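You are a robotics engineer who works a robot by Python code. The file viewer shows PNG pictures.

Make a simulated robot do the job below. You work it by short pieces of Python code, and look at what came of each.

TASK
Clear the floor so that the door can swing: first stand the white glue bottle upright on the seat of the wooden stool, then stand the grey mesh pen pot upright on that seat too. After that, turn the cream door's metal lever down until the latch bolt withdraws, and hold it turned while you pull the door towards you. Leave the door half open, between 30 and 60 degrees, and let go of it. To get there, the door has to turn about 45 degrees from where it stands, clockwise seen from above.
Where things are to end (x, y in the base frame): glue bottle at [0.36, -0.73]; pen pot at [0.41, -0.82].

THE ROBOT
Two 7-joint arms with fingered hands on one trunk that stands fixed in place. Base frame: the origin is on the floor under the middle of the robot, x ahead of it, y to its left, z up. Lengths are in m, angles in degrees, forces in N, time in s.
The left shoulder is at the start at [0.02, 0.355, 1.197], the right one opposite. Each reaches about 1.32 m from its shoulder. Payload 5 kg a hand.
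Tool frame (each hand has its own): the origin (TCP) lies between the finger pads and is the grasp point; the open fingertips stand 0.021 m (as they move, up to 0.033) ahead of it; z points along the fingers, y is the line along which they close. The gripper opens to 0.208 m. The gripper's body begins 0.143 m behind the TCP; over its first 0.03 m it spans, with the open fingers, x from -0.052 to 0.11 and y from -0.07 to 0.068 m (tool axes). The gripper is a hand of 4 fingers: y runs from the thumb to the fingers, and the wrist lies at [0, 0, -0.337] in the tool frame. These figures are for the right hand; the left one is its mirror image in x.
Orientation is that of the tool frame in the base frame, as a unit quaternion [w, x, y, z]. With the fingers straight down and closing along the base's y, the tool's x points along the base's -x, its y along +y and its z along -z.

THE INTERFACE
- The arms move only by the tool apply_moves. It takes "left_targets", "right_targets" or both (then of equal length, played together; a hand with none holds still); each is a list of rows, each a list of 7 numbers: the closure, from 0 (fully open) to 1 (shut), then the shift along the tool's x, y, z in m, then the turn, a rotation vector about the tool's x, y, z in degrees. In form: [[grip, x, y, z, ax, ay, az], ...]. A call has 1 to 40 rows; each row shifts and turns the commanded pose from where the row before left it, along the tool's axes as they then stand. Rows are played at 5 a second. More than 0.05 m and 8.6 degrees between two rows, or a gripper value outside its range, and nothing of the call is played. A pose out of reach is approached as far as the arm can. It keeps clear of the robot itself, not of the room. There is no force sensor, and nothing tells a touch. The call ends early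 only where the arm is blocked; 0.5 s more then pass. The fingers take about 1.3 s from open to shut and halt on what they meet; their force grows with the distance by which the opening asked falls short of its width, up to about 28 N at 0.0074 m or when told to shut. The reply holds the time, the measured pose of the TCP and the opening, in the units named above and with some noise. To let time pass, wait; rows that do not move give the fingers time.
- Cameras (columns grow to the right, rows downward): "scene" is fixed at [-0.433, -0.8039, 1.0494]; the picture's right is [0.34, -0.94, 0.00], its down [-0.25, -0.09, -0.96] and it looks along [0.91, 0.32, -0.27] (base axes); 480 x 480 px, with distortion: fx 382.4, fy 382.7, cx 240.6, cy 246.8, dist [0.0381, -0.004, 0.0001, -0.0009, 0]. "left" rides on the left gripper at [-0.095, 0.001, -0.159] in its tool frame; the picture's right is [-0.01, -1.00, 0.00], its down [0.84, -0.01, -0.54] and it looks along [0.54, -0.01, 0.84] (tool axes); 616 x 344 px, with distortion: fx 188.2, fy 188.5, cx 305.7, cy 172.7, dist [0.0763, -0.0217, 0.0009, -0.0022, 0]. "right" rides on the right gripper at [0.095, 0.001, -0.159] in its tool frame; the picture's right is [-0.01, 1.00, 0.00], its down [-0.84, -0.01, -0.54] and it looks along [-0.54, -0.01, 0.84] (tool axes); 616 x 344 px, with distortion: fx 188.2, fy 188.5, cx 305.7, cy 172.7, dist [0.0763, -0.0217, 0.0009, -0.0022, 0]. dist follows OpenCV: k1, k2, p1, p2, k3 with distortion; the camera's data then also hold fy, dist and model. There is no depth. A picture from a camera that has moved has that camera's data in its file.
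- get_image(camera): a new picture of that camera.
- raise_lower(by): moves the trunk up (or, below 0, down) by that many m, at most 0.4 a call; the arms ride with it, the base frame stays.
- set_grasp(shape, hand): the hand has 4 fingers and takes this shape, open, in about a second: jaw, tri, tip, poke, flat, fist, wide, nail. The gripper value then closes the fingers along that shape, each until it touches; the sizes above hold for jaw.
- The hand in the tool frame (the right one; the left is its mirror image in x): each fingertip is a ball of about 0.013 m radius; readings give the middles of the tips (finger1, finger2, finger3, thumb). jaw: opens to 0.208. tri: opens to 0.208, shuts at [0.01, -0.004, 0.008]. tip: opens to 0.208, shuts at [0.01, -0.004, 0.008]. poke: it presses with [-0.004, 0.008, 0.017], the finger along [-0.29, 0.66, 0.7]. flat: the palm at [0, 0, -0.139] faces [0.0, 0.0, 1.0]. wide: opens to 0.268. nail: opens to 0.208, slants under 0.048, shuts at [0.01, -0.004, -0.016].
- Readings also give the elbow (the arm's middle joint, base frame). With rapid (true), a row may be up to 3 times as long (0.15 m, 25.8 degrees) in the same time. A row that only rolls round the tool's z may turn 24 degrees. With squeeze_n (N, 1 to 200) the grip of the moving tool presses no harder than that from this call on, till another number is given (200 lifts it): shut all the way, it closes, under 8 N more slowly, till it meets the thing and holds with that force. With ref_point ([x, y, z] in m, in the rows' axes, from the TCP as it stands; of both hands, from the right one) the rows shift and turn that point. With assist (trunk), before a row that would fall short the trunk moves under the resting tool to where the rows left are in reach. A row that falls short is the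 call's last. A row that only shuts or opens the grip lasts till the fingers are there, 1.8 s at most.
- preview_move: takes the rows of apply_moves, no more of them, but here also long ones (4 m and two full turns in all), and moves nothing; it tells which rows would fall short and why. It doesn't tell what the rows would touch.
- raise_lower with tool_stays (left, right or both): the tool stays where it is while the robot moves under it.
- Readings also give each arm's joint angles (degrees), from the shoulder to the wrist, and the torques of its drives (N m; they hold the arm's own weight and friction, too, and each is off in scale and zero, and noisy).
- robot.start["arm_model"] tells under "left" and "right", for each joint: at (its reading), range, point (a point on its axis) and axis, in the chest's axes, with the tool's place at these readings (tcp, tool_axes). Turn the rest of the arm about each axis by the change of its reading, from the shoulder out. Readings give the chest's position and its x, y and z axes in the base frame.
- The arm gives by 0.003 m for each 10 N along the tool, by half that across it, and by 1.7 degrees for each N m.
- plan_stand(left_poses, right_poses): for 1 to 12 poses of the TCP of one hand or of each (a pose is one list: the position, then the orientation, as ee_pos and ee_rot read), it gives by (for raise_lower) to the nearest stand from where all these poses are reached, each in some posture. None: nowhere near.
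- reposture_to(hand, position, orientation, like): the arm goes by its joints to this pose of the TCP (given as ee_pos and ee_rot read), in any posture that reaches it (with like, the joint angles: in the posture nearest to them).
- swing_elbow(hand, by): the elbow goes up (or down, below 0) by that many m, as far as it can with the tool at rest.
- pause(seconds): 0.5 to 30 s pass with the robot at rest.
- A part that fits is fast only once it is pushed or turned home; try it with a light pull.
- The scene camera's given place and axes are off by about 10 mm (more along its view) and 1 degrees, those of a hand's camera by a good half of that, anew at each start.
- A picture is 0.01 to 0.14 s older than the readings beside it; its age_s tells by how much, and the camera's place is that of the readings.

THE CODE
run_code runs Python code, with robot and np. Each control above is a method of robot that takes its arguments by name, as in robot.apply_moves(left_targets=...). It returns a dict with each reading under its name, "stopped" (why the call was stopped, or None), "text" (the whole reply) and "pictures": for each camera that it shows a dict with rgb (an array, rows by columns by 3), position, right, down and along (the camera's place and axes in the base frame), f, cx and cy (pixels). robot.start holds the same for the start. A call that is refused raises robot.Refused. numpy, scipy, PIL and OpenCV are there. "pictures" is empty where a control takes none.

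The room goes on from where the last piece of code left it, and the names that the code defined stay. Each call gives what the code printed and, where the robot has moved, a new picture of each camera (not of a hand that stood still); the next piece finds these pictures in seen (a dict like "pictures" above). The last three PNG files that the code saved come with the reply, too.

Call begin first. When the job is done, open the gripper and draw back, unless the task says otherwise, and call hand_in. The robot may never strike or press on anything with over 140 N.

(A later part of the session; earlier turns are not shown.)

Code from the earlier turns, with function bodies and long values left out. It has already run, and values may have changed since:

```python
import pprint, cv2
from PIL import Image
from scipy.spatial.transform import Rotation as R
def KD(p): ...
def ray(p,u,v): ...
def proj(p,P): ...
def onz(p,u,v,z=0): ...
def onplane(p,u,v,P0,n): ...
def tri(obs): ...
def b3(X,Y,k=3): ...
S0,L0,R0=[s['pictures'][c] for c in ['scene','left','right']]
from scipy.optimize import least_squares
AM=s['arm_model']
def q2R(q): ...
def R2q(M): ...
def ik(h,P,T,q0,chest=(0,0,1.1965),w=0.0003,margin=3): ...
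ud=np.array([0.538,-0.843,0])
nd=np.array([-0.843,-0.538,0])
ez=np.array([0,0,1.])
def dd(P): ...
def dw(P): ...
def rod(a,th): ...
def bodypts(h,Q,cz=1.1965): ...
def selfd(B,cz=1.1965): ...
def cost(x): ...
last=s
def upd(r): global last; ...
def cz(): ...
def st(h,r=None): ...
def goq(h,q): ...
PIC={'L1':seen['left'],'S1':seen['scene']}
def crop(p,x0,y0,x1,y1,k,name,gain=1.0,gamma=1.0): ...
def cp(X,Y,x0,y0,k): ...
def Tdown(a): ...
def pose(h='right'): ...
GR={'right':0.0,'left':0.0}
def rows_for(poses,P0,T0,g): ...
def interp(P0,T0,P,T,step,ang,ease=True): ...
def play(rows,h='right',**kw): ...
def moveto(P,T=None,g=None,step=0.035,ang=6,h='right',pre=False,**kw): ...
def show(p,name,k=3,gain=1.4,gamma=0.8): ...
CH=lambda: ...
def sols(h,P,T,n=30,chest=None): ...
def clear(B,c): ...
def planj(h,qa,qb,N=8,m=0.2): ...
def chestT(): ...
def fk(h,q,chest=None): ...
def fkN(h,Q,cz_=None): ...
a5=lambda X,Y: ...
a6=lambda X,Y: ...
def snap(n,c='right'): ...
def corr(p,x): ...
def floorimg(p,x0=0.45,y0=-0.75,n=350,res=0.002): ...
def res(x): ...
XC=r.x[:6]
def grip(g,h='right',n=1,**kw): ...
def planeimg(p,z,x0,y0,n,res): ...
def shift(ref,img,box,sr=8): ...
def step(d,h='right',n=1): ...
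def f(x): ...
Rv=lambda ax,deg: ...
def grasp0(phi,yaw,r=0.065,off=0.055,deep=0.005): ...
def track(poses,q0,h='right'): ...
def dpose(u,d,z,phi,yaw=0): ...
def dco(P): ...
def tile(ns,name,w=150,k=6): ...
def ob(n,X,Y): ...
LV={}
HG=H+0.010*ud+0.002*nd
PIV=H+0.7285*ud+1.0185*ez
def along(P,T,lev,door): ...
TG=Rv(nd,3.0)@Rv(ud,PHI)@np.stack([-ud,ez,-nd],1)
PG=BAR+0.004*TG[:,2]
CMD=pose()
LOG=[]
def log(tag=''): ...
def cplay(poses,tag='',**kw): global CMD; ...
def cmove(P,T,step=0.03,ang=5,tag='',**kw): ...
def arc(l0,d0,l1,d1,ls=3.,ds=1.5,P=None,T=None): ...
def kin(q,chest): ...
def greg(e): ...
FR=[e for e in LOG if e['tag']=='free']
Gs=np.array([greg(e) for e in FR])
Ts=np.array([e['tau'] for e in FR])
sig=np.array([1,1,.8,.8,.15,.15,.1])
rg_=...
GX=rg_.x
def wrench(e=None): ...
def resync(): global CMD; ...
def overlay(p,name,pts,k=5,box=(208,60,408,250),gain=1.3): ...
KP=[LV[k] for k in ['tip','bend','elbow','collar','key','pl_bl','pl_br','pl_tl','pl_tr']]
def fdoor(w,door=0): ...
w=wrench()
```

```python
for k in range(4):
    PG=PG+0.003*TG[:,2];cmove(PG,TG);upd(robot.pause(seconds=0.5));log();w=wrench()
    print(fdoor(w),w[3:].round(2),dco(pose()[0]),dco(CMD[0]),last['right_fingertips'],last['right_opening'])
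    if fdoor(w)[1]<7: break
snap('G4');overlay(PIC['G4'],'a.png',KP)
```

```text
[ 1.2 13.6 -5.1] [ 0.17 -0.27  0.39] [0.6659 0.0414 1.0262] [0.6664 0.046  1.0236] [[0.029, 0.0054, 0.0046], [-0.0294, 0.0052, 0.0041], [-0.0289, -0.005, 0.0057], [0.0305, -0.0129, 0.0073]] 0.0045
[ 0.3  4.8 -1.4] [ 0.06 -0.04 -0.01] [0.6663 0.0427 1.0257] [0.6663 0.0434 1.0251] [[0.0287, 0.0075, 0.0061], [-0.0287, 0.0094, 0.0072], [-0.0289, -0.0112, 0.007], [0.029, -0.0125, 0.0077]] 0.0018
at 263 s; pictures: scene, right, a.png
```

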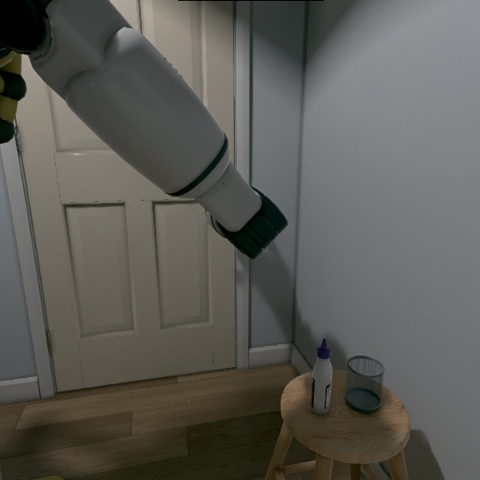

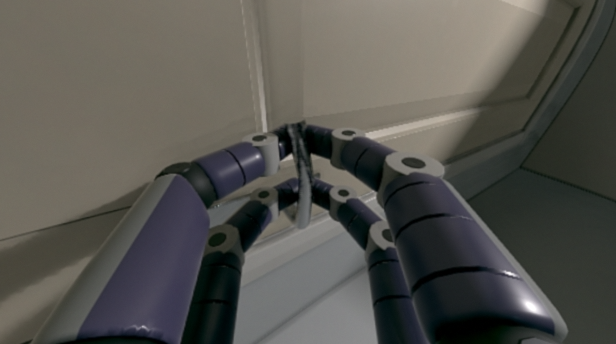

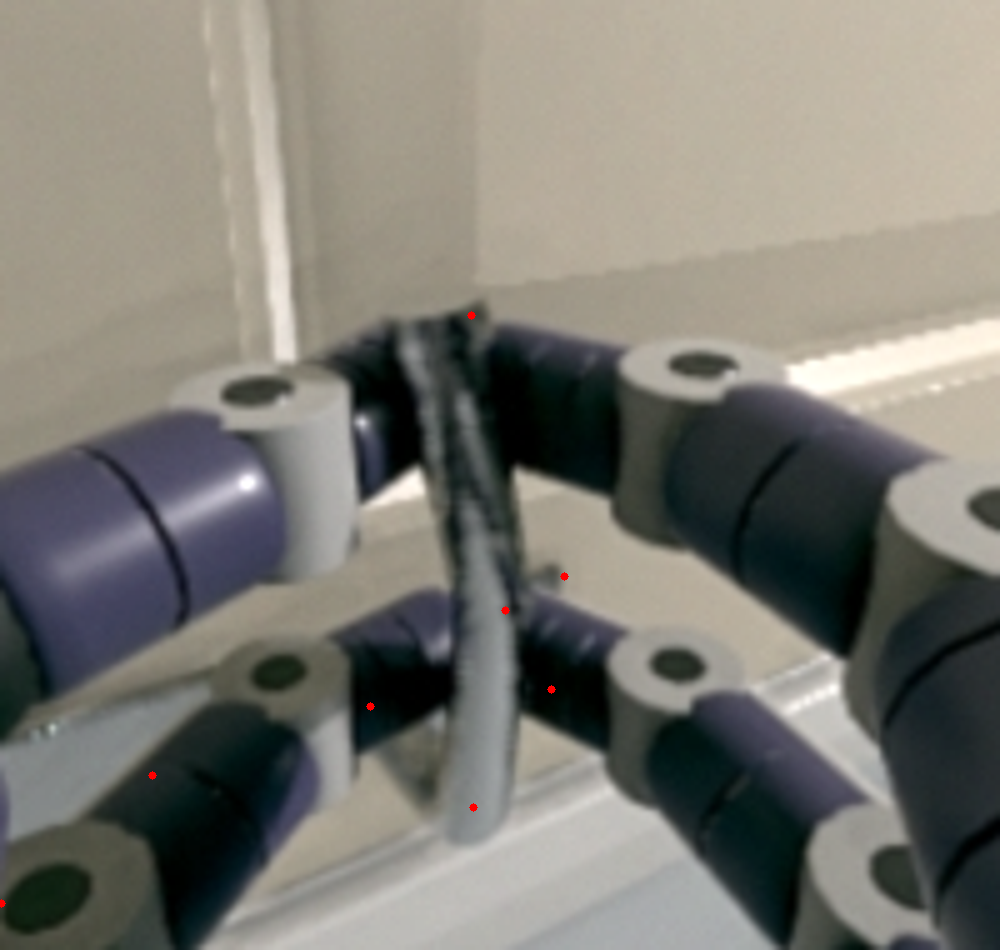

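```python
cur=(0,0)
def state():
    P,T=pose();w=wrench();A=Rv(ez,-cur[1]);piv=HG+A@(PIV-HG);n=A@nd
    M=(np.cross(P-piv,w[:3])+w[3:])@n
    dv=P-CMD[0];v=A.T@(P-piv);v0=PG-PIV
    ang=np.degrees(np.arctan2(-v[2],-v@ud)-np.arctan2(-v0[2],-v0@ud))
    print(cur,'F(u,n,z)',fdoor(w,cur[1]),'M',M.round(2),'dev mm',(1000*np.array([dv@(A@ud),dv@n,dv[2]])).round(1),'ang',ang.round(1),'tipsY',[t[1] for t in last['right_fingertips']],'q4,q6',last['right_joint angles'][3],last['right_joint angles'][5])
    return M,w
def go(l,d,**kw):
    global cur
    cplay(arc(*cur,l,d,**kw));cur=(l,d);return state()
for l in [5,10,15,20,25]:
    M,w=go(l,0,ls=2.5)
    if np.linalg.norm(w[:3])>35: break
snap('G5');overlay(PIC['G5'],'a.png',KP[3:])
```

```text
(5, 0) F(u,n,z) [-0.6 11.2 -1.3] M 0.05 dev mm [ 0.9 -3.2  0.8] ang 4.2 tipsY [0.0055, 0.0094, -0.0096, -0.0109] q4,q6 76.3 33.7
(10, 0) F(u,n,z) [-1.6 12.4 -1.9] M 0.1 dev mm [-0.4 -2.6  1.7] ang 8.5 tipsY [0.0055, 0.0094, -0.0096, -0.0109] q4,q6 74.7 35.3
(15, 0) F(u,n,z) [-2.2 12.7 -2.6] M -0.09 dev mm [ 0.  -3.5  2.5] ang 12.7 tipsY [0.0055, 0.0094, -0.0101, -0.0109] q4,q6 73.1 36.6
(20, 0) F(u,n,z) [-0.6 12.4 -3.5] M 0.39 dev mm [-0.1 -2.9  3.7] ang 16.7 tipsY [0.0055, 0.0094, -0.0101, -0.0109] q4,q6 71.4 38.3
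(25, 0) F(u,n,z) [-0.6 10.7 -4.3] M 0.12 dev mm [-1.5 -3.5  2.6] ang 22.3 tipsY [0.0055, 0.0094, -0.0096, -0.0109] q4,q6 69.7 39.6
at 268 s; pictures: scene, right, a.png
```

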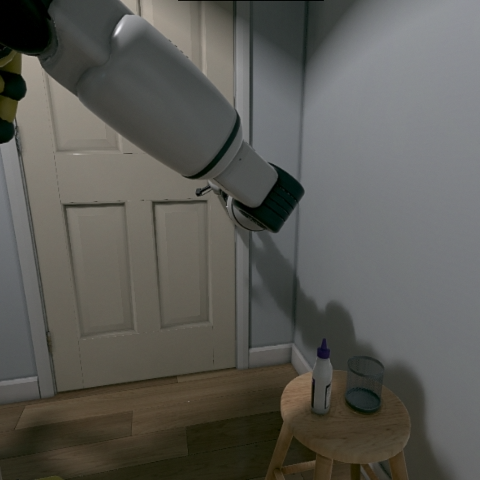

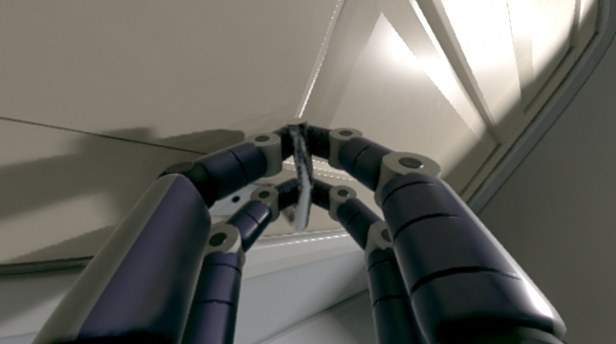

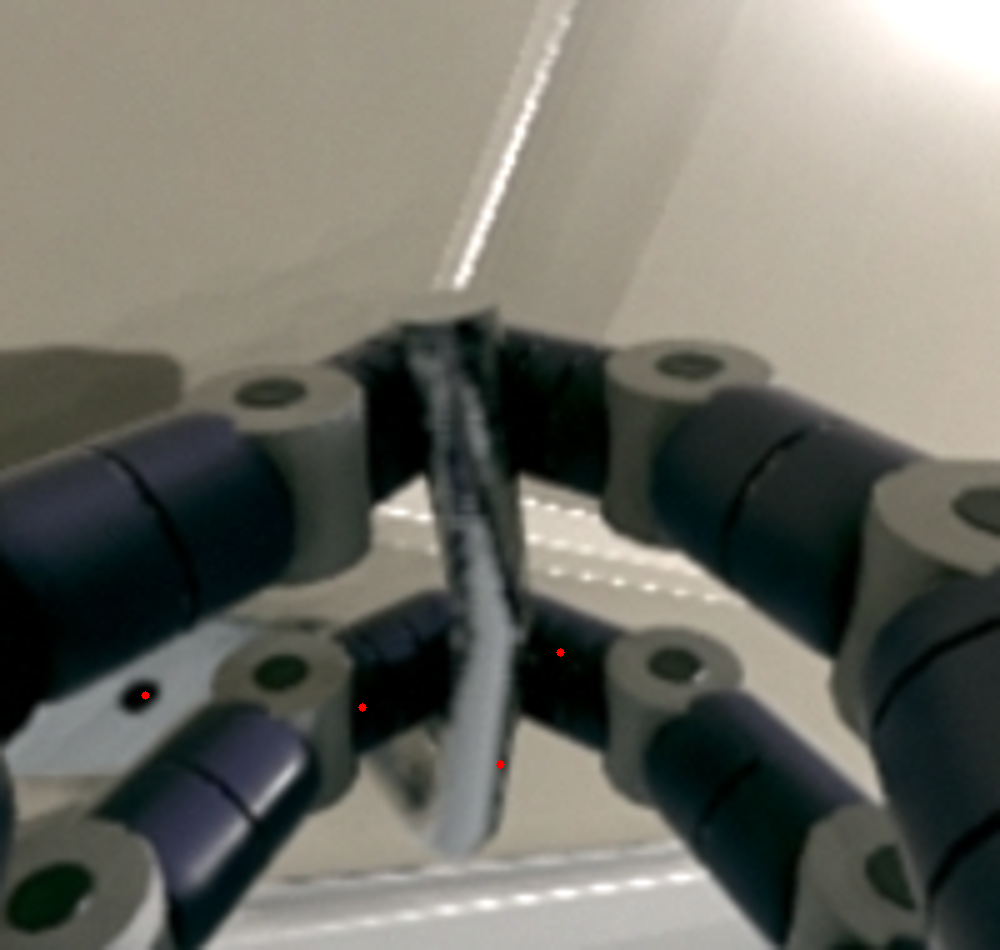

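```python
PG=PG-0.0035*nd;cplay([along(PG,TG,*cur)]);state()
for l in [28,31,34,37,40,43]:
    M,w=go(l,0,ls=1.5)
    A=Rv(nd,l);ft=-(A@ez)@w[:3];print('   tangential',ft.round(1))
    if ft>11 or np.linalg.norm(w[:3])>30: break
snap('G6');overlay(PIC['G6'],'a.png',KP[3:])
```

```text
(25, 0) F(u,n,z) [ 0.2  6.2 -4.1] M 0.46 dev mm [-0.5 -1.6  1.9] ang 23.2 tipsY [0.0055, 0.0094, -0.0096, -0.0105] q4,q6 69.5 39.6
(28, 0) F(u,n,z) [ 1.5  0.6 -2.1] M 0.33 dev mm [-0.2  1.4  0.2] ang 27.8 tipsY [0.0055, 0.0081, -0.0097, -0.0105] q4,q6 68.6 40.3
   tangential 2.6
(31, 0) F(u,n,z) [ 1.6  1.7 -1.5] M 0.27 dev mm [-0.2 -0.2 -1.2] ang 31.9 tipsY [0.0055, 0.0081, -0.0097, -0.0105] q4,q6 67.6 41.4
   tangential 2.1
(34, 0) F(u,n,z) [ 1.7  0.3 -3. ] M 0.18 dev mm [-0.3  0.2  0.8] ang 33.2 tipsY [0.006, 0.0081, -0.0097, -0.0105] q4,q6 67.0 41.7
   tangential 3.4
(37, 0) F(u,n,z) [ 3.2 -0.6 -1.7] M 0.41 dev mm [ 0.  -0.3  0.2] ang 36.9 tipsY [0.006, 0.0081, -0.0097, -0.0105] q4,q6 65.5 42.9
   tangential 3.3
(40, 0) F(u,n,z) [ 1.1  2.6 -1.9] M -0.14 dev mm [-0.6 -1.1  1. ] ang 38.9 tipsY [0.006, 0.0081, -0.0097, -0.0105] q4,q6 65.0 43.1
   tangential 2.1
(43, 0) F(u,n,z) [ 2.6  0.4 -1.9] M 0.37 dev mm [-2.6 -1.1  1.5] ang 40.5 tipsY [0.006, 0.0081, -0.0097, -0.0105] q4,q6 64.1 43.8
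   tangential 3.2
at 273 s; pictures: scene, right, a.png
```

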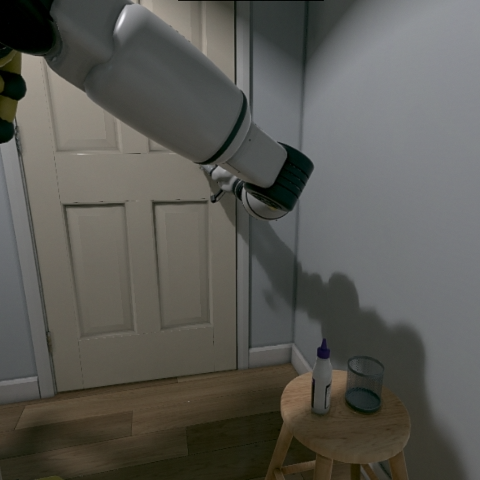

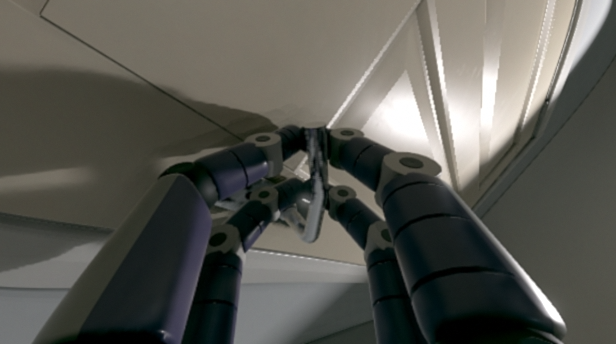

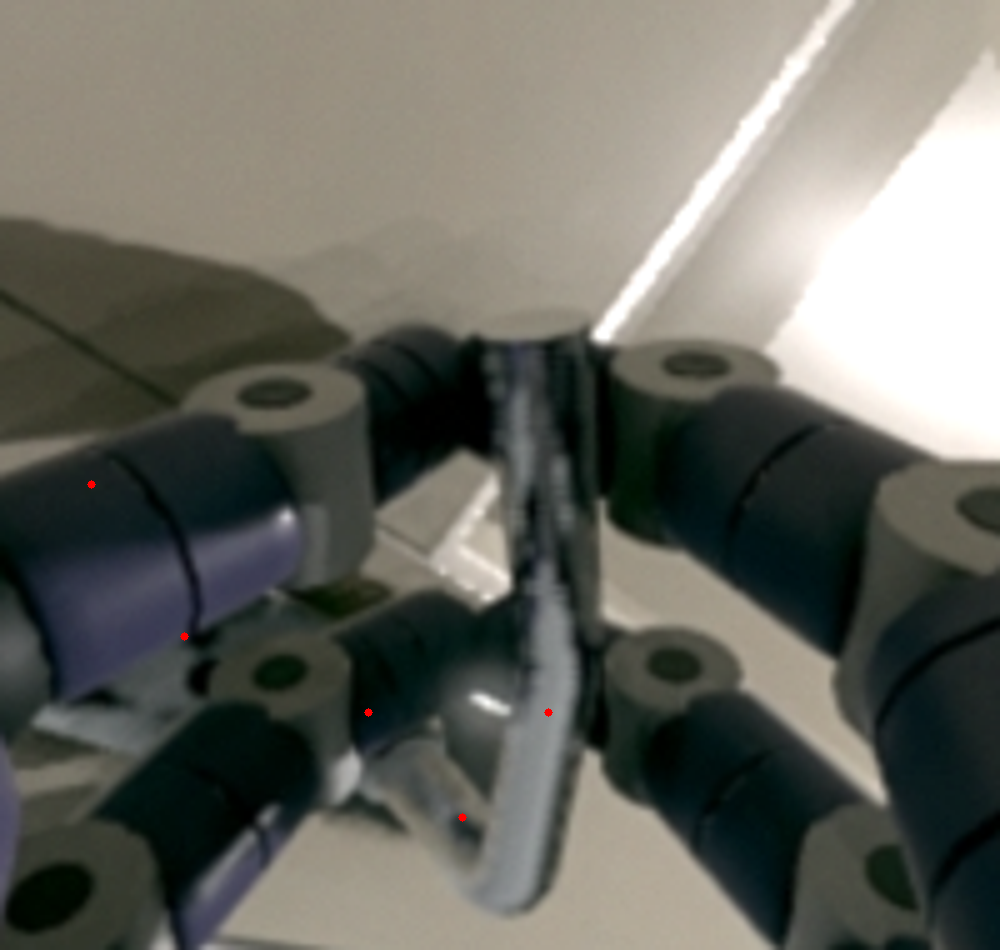

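```python
def lvpt(k,l,d,fixed=False): return along(LV[k],np.eye(3),0 if fixed else l,d)[0]
def fitld(p,obs,x0):
    C=corr(p,XC)
    r=least_squares(lambda x:np.concatenate([proj(C,lvpt(k,x[0],x[1],k not in('tip','bend','elbow')))[0]-cp(X,Y,208,60,5) for k,X,Y in obs]),x0);return r.x.round(1),r.fun.round(1)
print(fitld(PIC['G5'],[('tip',448,312),('elbow',462,815),('key',140,696)],[25,0]))
print(fitld(PIC['G6'],[('tip',530,328),('elbow',515,872),('key',205,680),('seam',428,556)],[40,1]))
crop(snap('x','scene'),170,110,310,390,4,'b.png',1.3,0.9)
```

```text
(array([25.9, -0.1]), array([ 0.3,  1.4,  0.1, -1. ,  0.8, -0.5]))
(array([42. ,  1.3]), array([ 0.5,  2.4, -0.2, -1.6,  0.9, -0.5,  0.2, -0. ]))
at 273 s; pictures: b.png
```

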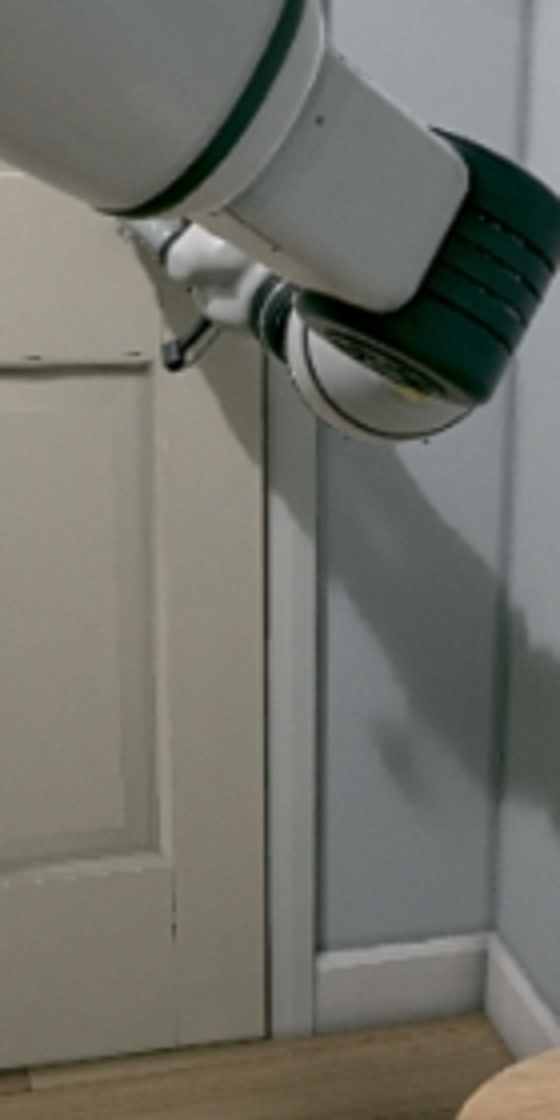

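```python
for d in [2,4,7,11,15]:
    M,w=go(43,d,ds=0.8)
    if np.linalg.norm(w[:3])>22: break
snap('G7');overlay(PIC['G7'],'a.png',[lvpt(k,*cur,k not in('tip','bend','elbow')) for k in ['tip','bend','elbow','key','seam']])
```

```text
(43, 2) F(u,n,z) [ 2.   1.8 -1.8] M 0.23 dev mm [-0.1 -1.6  1. ] ang 42.2 tipsY [0.006, 0.0081, -0.0097, -0.0105] q4,q6 70.6 39.5
(43, 4) F(u,n,z) [ 2.7  0.2 -3.1] M 0.43 dev mm [ 0.7 -0.7  1.2] ang 42.5 tipsY [0.006, 0.0081, -0.0097, -0.0105] q4,q6 76.3 36.2
(43, 7) F(u,n,z) [ 1.7 -1.  -3. ] M 0.15 dev mm [-0.4  0.5  1.3] ang 41.8 tipsY [0.006, 0.0081, -0.0097, -0.0105] q4,q6 84.3 31.4
(43, 11) F(u,n,z) [ 0.7 -2.7 -2.9] M 0.41 dev mm [-1.  -0.5 -0.7] ang 43.0 tipsY [0.006, 0.0081, -0.0097, -0.0105] q4,q6 93.2 26.7
(43, 15) F(u,n,z) [ 2.7 -1.1 -2.5] M 0.26 dev mm [ 0.2 -0.1  0.2] ang 43.0 tipsY [0.006, 0.0081, -0.0097, -0.0105] q4,q6 102.0 21.2
at 280 s; pictures: scene, right, a.png
```

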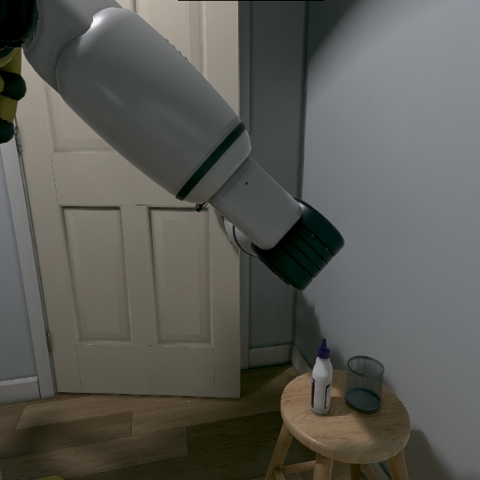

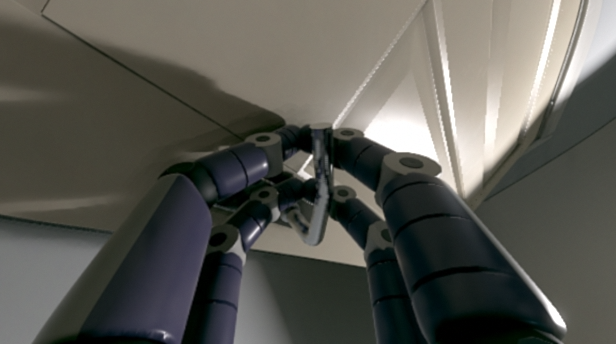

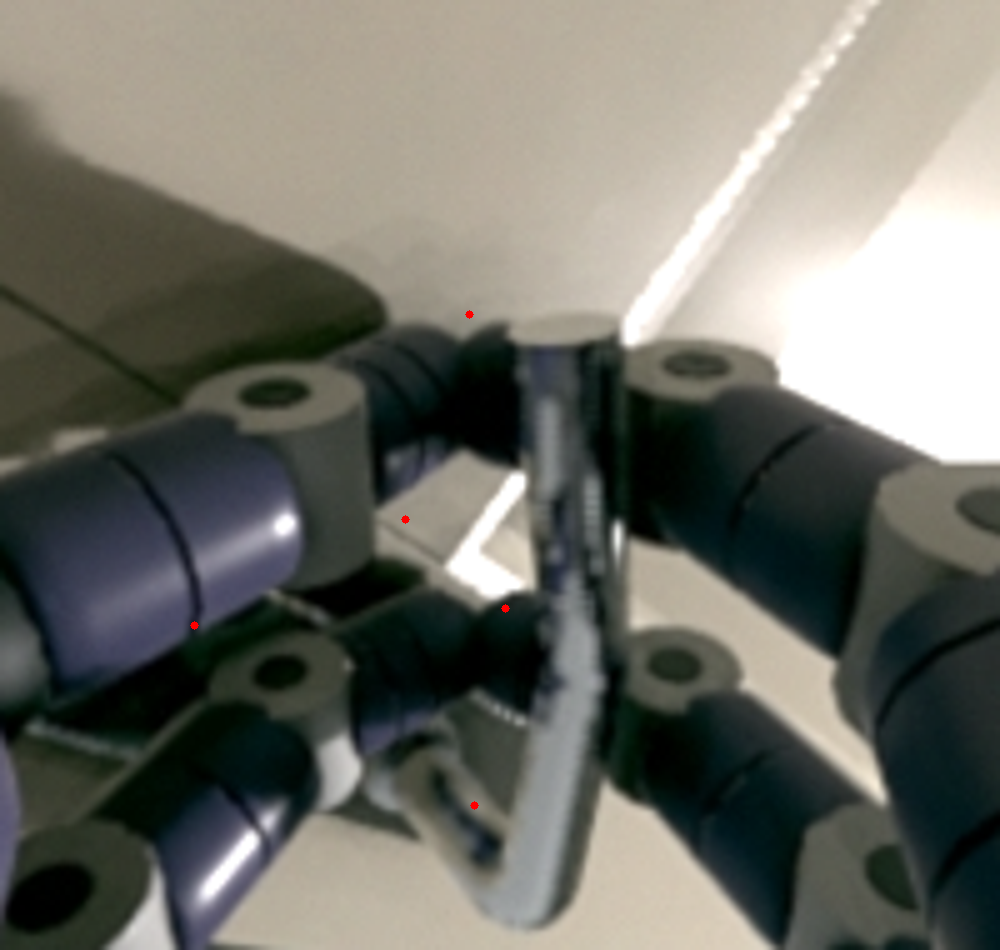

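```python
for d in [21,27,33,38,43.5]:
    M,w=go(43,d,ds=0.7)
    if np.linalg.norm(w[:3])>22: break
upd(robot.pause(seconds=0.7))
snap('G8');overlay(PIC['G8'],'a.png',[lvpt(k,cur[0]-2,cur[1]+1.6,k not in('tip','bend','elbow')) for k in ['tip','bend','elbow','key','seam']])
show(snap('S7','scene'),'b.png',3,1.3,0.9);print(last['right_joint angles'],last['right_elbow'])
```

```text
(43, 21) F(u,n,z) [ 2.2 -0.2 -4.2] M 0.09 dev mm [0.5 0.7 0.2] ang 43.1 tipsY [0.006, 0.0081, -0.0097, -0.0105] q4,q6 112.9 15.0
(43, 27) F(u,n,z) [ 0.6  0.6 -3.1] M 0.1 dev mm [-0.4 -1.8 -0.8] ang 43.3 tipsY [0.006, 0.0081, -0.0097, -0.0105] q4,q6 122.3 10.3
(43, 33) F(u,n,z) [ 1.1 -0.9 -1. ] M 0.09 dev mm [-1.   1.   1.1] ang 41.6 tipsY [0.006, 0.0081, -0.0097, -0.0105] q4,q6 130.8 7.5
(43, 38) F(u,n,z) [ 1.8 -0.1 -3. ] M 0.21 dev mm [0.4 0.6 0.6] ang 42.8 tipsY [0.006, 0.0081, -0.0097, -0.0105] q4,q6 135.3 9.5
(43, 43.5) F(u,n,z) [ 2.6 -1.2 -1.7] M 0.23 dev mm [ 0.5 -0.9  0.4] ang 43.0 tipsY [0.006, 0.0081, -0.0097, -0.0105] q4,q6 139.4 13.2
[-39.8, 10.6, -13.2, 139.3, 18.9, 13.4, -70.7] [-0.2721, -0.4404, 0.8267]
at 292 s; pictures: scene, right, a.png, b.png
```

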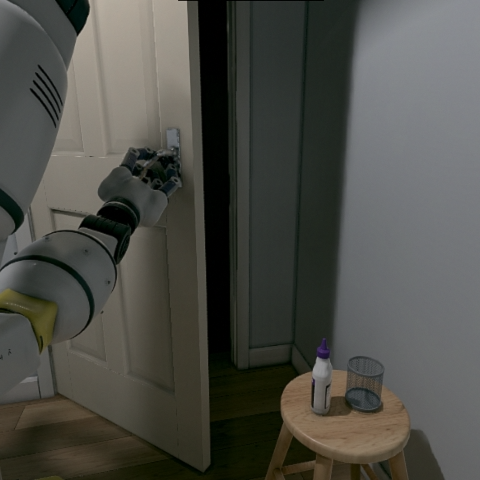

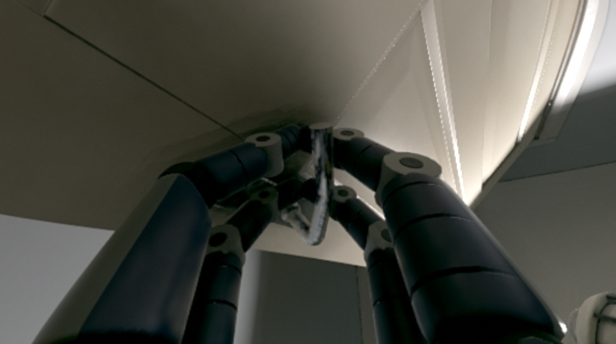

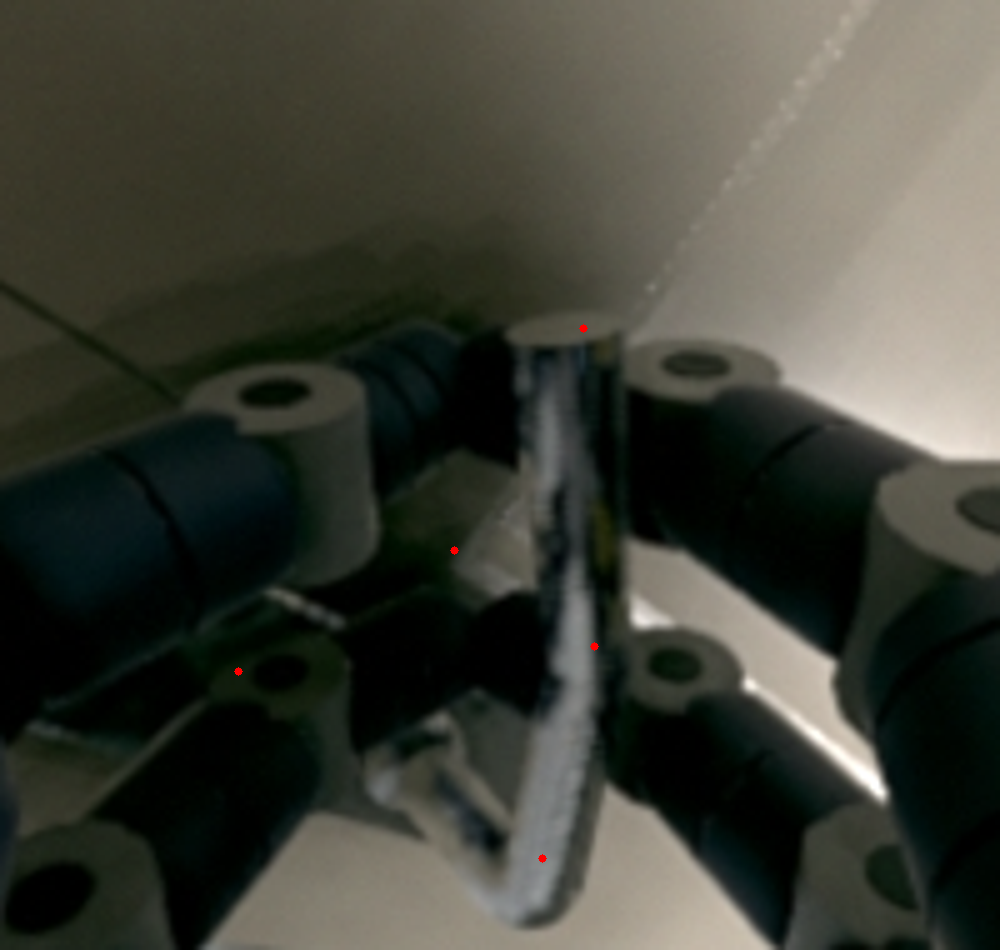

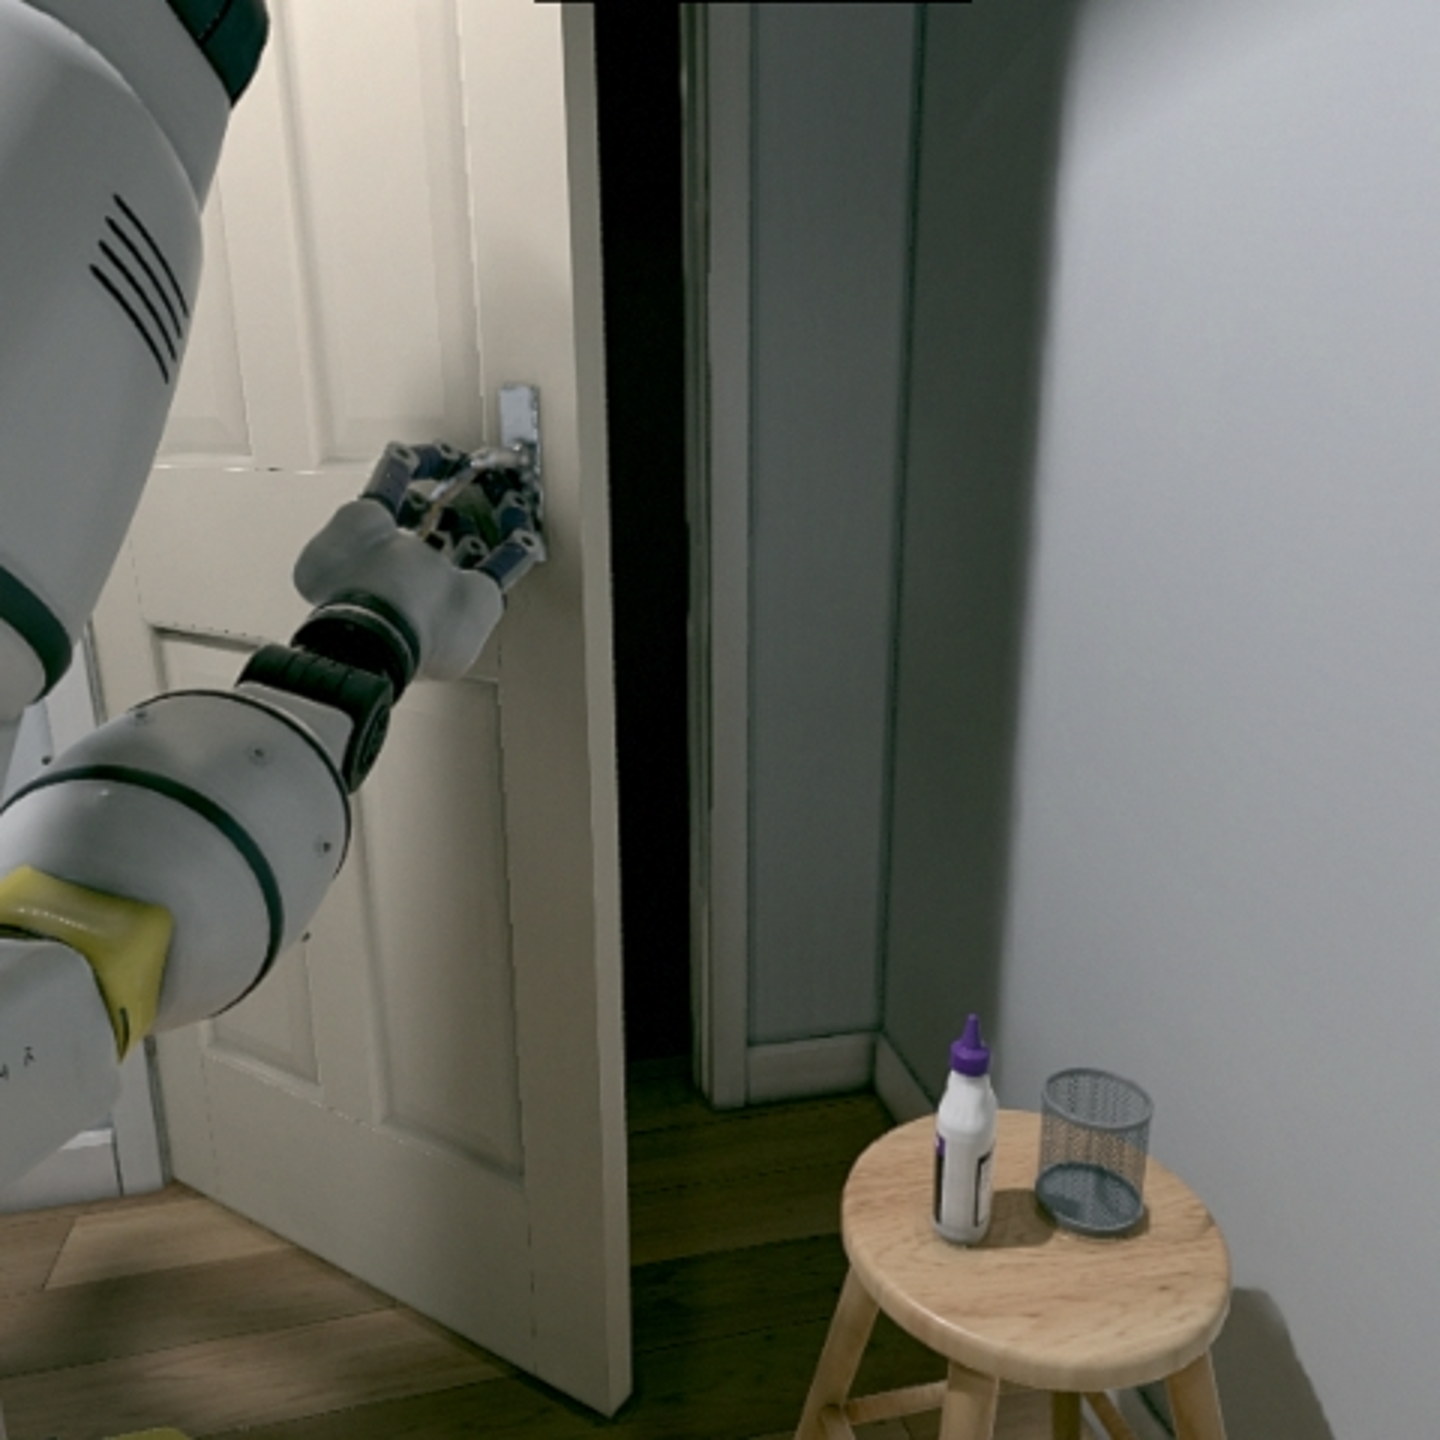

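```python
for l in [30,15,5,0]:
    M,w=go(l,43.5,ls=2.5)
    if np.linalg.norm(w[:3])>22: break
snap('G9');overlay(PIC['G9'],'a.png',[lvpt(k,0,45.1,k not in('tip','bend','elbow')) for k in ['tip','bend','elbow','key','seam']],gain=1.8)
go(0,44.5,ds=0.25);upd(robot.pause(seconds=0.7))
snap('G10');overlay(PIC['G10'],'b.png',[lvpt(k,0,45.1,k not in('tip','bend','elbow')) for k in ['tip','bend','elbow','key','seam']],gain=1.8)
```

```text
(30, 43.5) F(u,n,z) [-0.1 -0.2 -0.8] M 0.12 dev mm [ 0.8 -1.1 -0.6] ang 30.8 tipsY [0.006, 0.0081, -0.0097, -0.0105] q4,q6 136.6 19.9
(15, 43.5) F(u,n,z) [ 2.2 -0.7 -1.5] M 0.41 dev mm [-0.  -0.6  0.7] ang 14.4 tipsY [0.0049, 0.0081, -0.0097, -0.0105] q4,q6 134.2 26.6
(5, 43.5) F(u,n,z) [-0.2 -0.4 -1. ] M 0.03 dev mm [-0.5 -1.7 -1.2] ang 6.1 tipsY [0.0049, 0.0081, -0.0097, -0.0105] q4,q6 133.0 30.3
(0, 43.5) F(u,n,z) [ 0.6  1.6 -0.6] M 0.07 dev mm [ 0.5 -0.5 -1.3] ang 1.2 tipsY [0.0049, 0.0081, -0.0097, -0.0105] q4,q6 132.9 32.2
(0, 44.5) F(u,n,z) [ 0.7 -0.7 -0.6] M 0.21 dev mm [-0.6  0.8 -0. ] ang 0.1 tipsY [0.0049, 0.0081, -0.0097, -0.0105] q4,q6 133.2 33.4
at 300 s; pictures: scene, right, a.png, b.png
```

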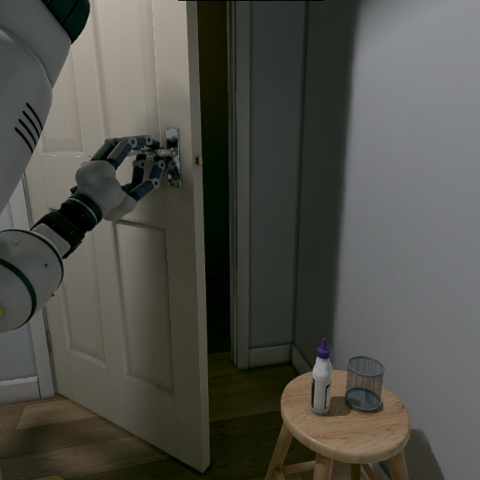

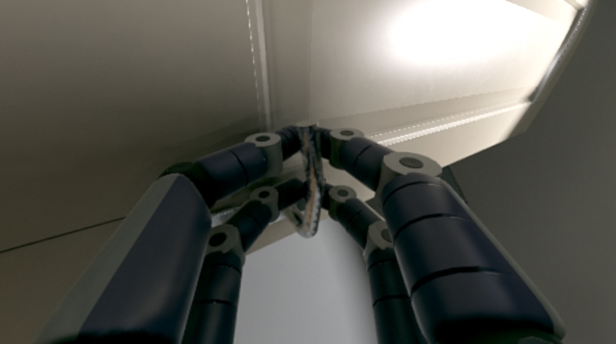

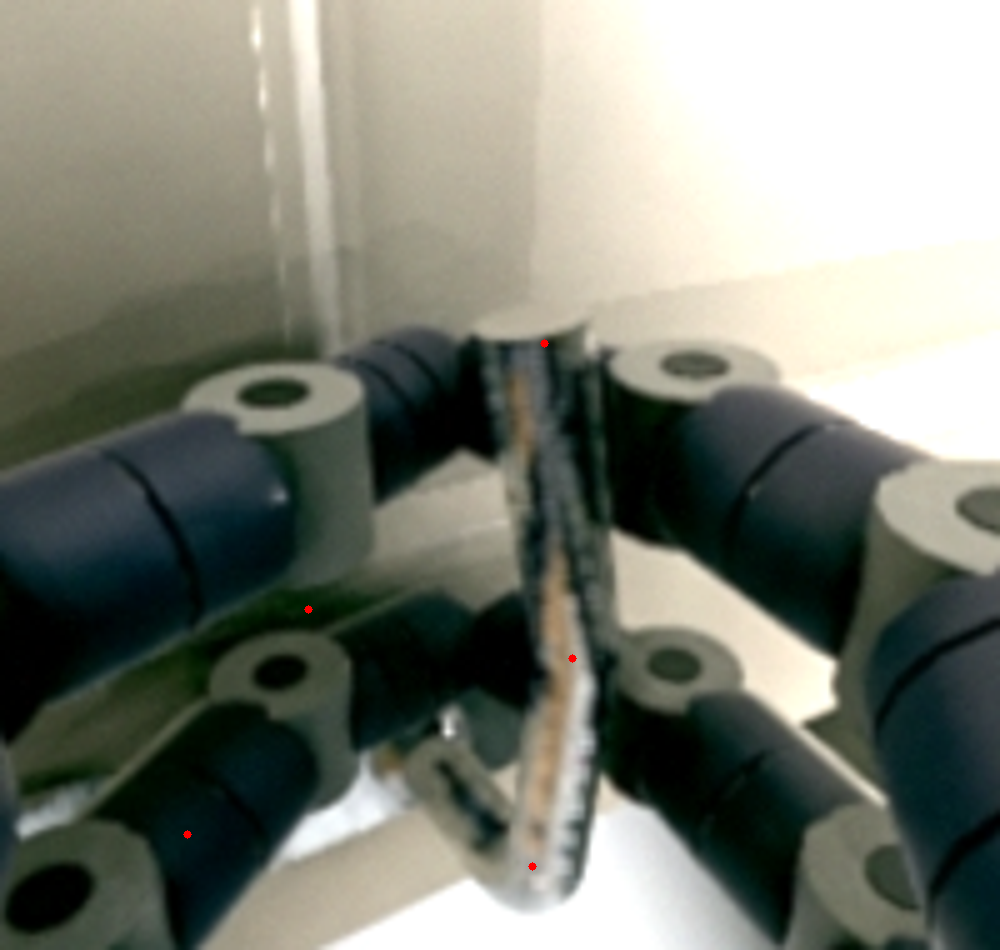

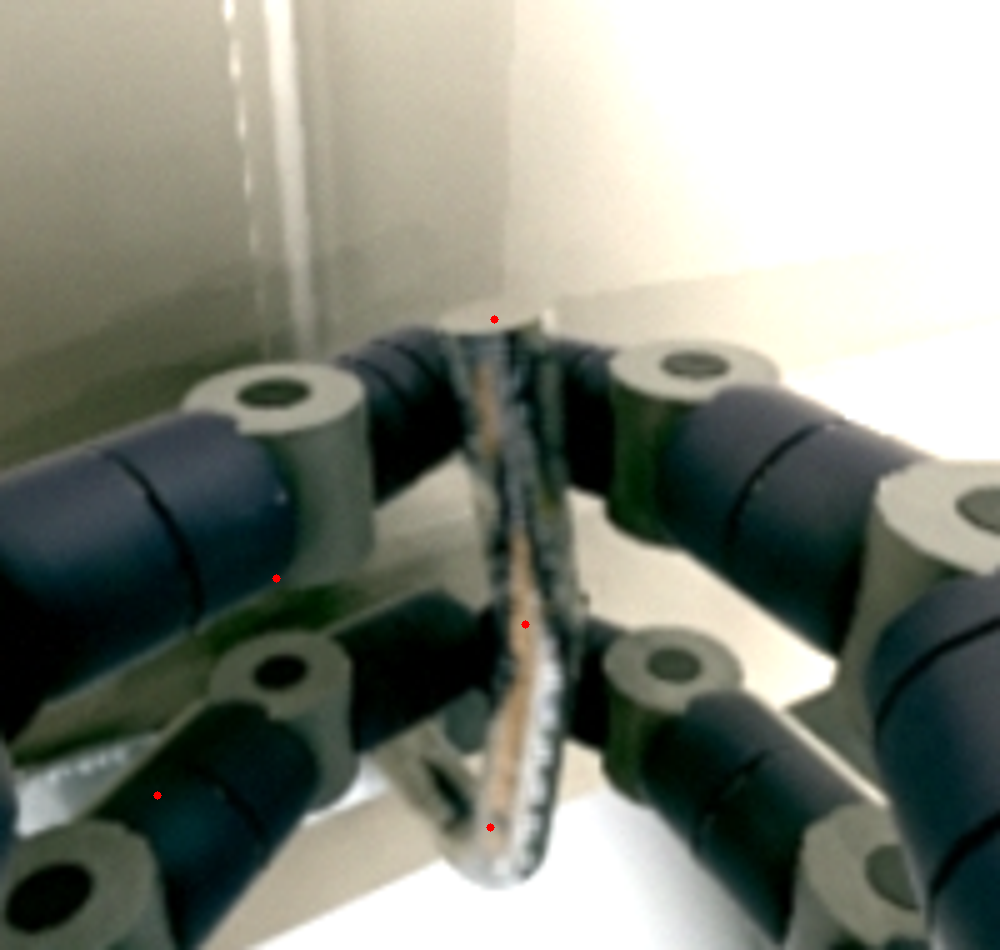

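```python
grip(0.9,n=4)
go(0,45.0,ds=0.25)
grip(0.76,n=5);log();print(fdoor(wrench(),45))
snap('G11');overlay(PIC['G11'],'a.png',[lvpt(k,0,45.2,k not in('tip','bend','elbow')) for k in ['tip','bend','elbow','key','seam']],gain=1.8)
P,T=CMD
cmove(P-0.04*T[:,2],T,step=0.008);print(fdoor(wrench(),45))
cmove(P-0.085*T[:,2],T,step=0.012);print(fdoor(wrench(),45));st('right')
upd(robot.pause(seconds=1.0))
snap('G12');overlay(PIC['G12'],'b.png',[lvpt(k,0,45.2,k not in('tip','bend','elbow')) for k in ['tip','bend','elbow','key','seam']],gain=1.5)
```

```text
open 0.0203 tips [[0.0288, 0.022, 0.0079], [-0.0285, 0.0228, 0.0087], [-0.0297, -0.0229, 0.0082], [0.0293, -0.0232, 0.0083]]
(0, 45.0) F(u,n,z) [ 0.8 -2.1  0.5] M 0.12 dev mm [ 0.7 -0.2  0.1] ang -0.1 tipsY [0.022, 0.0228, -0.0229, -0.0232] q4,q6 133.3 33.9
open 0.0503 tips [[0.0299, 0.0362, 0.0084], [-0.0295, 0.0374, 0.0076], [-0.0289, -0.0379, 0.009], [0.029, -0.0373, 0.0085]]
[-0.5 -1.7  0. ]
[-0.2 -0.6 -0.6]
[ 0.4 -0.5 -0.5]
right t 309.1 pos [0.3988, -0.2079, 0.9814] rot [0.688, 0.369, 0.324, 0.534] open 0.0492 q [-43.1, 3.1, -30.6, 129.8, 25.9, 46.2, -58.0] elbow [-0.3078, -0.3653, 0.8416] cz 1.237
at 310 s; pictures: scene, right, a.png, b.png
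```

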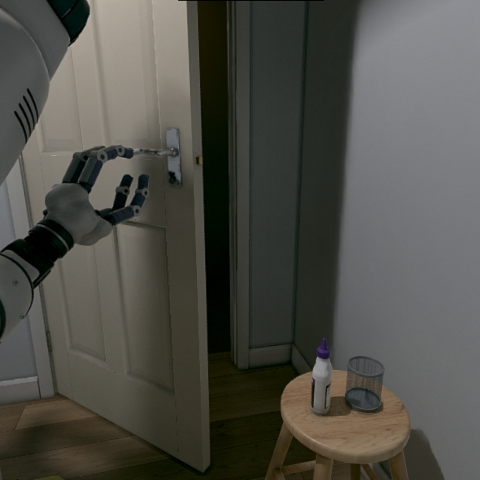

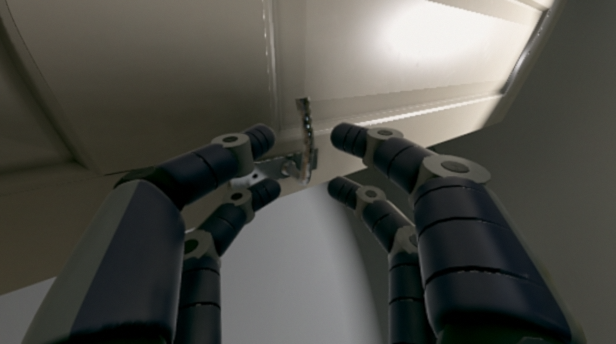

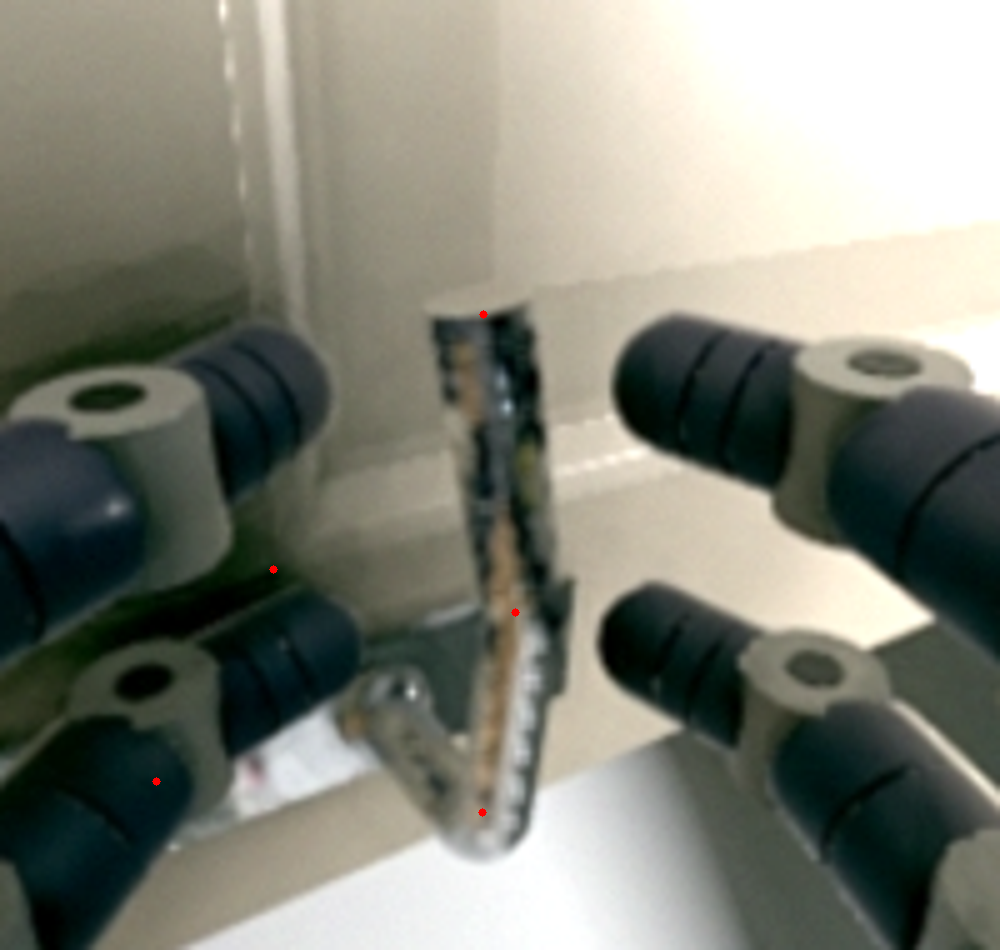

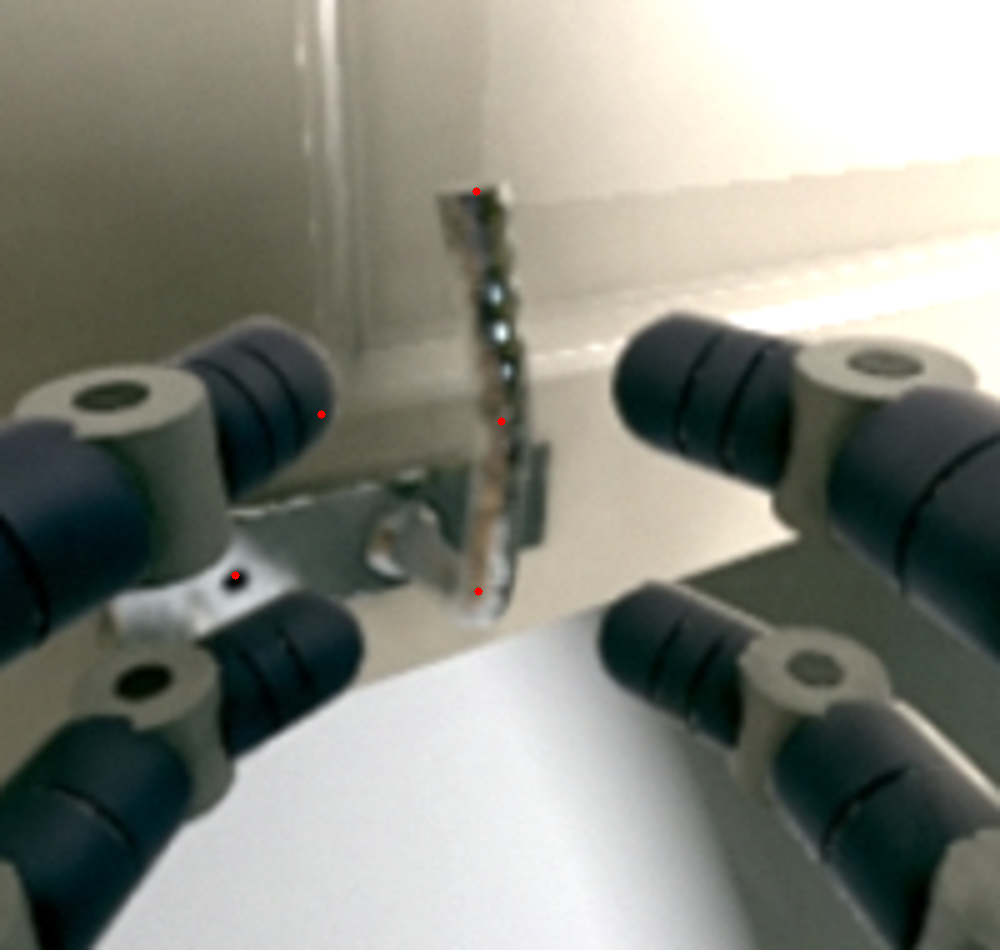

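```python
P,T=CMD;Pn=P+np.array([-0.12,-0.12,-0.13])
t=robot.preview_move(right_targets=rows_for(interp(P,T,Pn,T,0.02,5),P,T,GR['right']))['text'];print(t)
if t.startswith('every'):
    cmove(Pn,T,step=0.02);grip(0.0,n=3);st('right')
snap('E0','scene');upd(robot.pause(seconds=6));snap('E1','scene');snap('E2')
print('door shift px',shift(PIC['E0'],PIC['E1'],(185,430,225,470)),shift(PIC['S7'],PIC['E1'],(185,430,225,470)))
c0=onz(S0,*b3(708,1101),0.008);c1=onz(PIC['E1'],*b3(610,1417),0.008)
a=lambda c:np.degrees(np.arctan2(*(c-HG)[1::-1]));print('door angle from scene',a(c0)-a(c1))
A=Rv(ez,-45.2);P,T=pose();print('fingertips to door',[round(float((P+T@np.array(t)-HG)@(A@nd)),3) for t in last['right_fingertips']])
print('stool things shift',shift(PIC['S6'],PIC['E1'],(308,375,385,418)))
show(PIC['E1'],'a.png',3,1.3,0.9)
```

```text
every row is in reach
right fingertips at the last pose, as now bent (base frame): [[0.274, -0.295, 0.885], [0.261, -0.351, 0.888], [0.299, -0.363, 0.825], [0.311, -0.306, 0.821]]
open 0.2073 tips [[0.029, 0.1172, 0.0081], [-0.0292, 0.1162, 0.0074], [-0.0291, -0.1174, 0.009], [0.0288, -0.1168, 0.0094]]
right t 315.7 pos [0.2791, -0.3256, 0.8529] rot [0.688, 0.369, 0.324, 0.534] open 0.2073 q [-52.8, 16.6, -22.9, 118.3, 27.9, 69.4, -43.5] elbow [-0.3511, -0.4839, 0.9132] cz 1.2392
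door shift px [ 0.0107 -0.0594] [-0.2568  0.1515]
door angle from scene 45.327061753783326
fingertips to door [0.253, 0.253, 0.131, 0.131]
stool things shift [0.0003 0.0122]
at 322 s; pictures: scene, right, a.png
```

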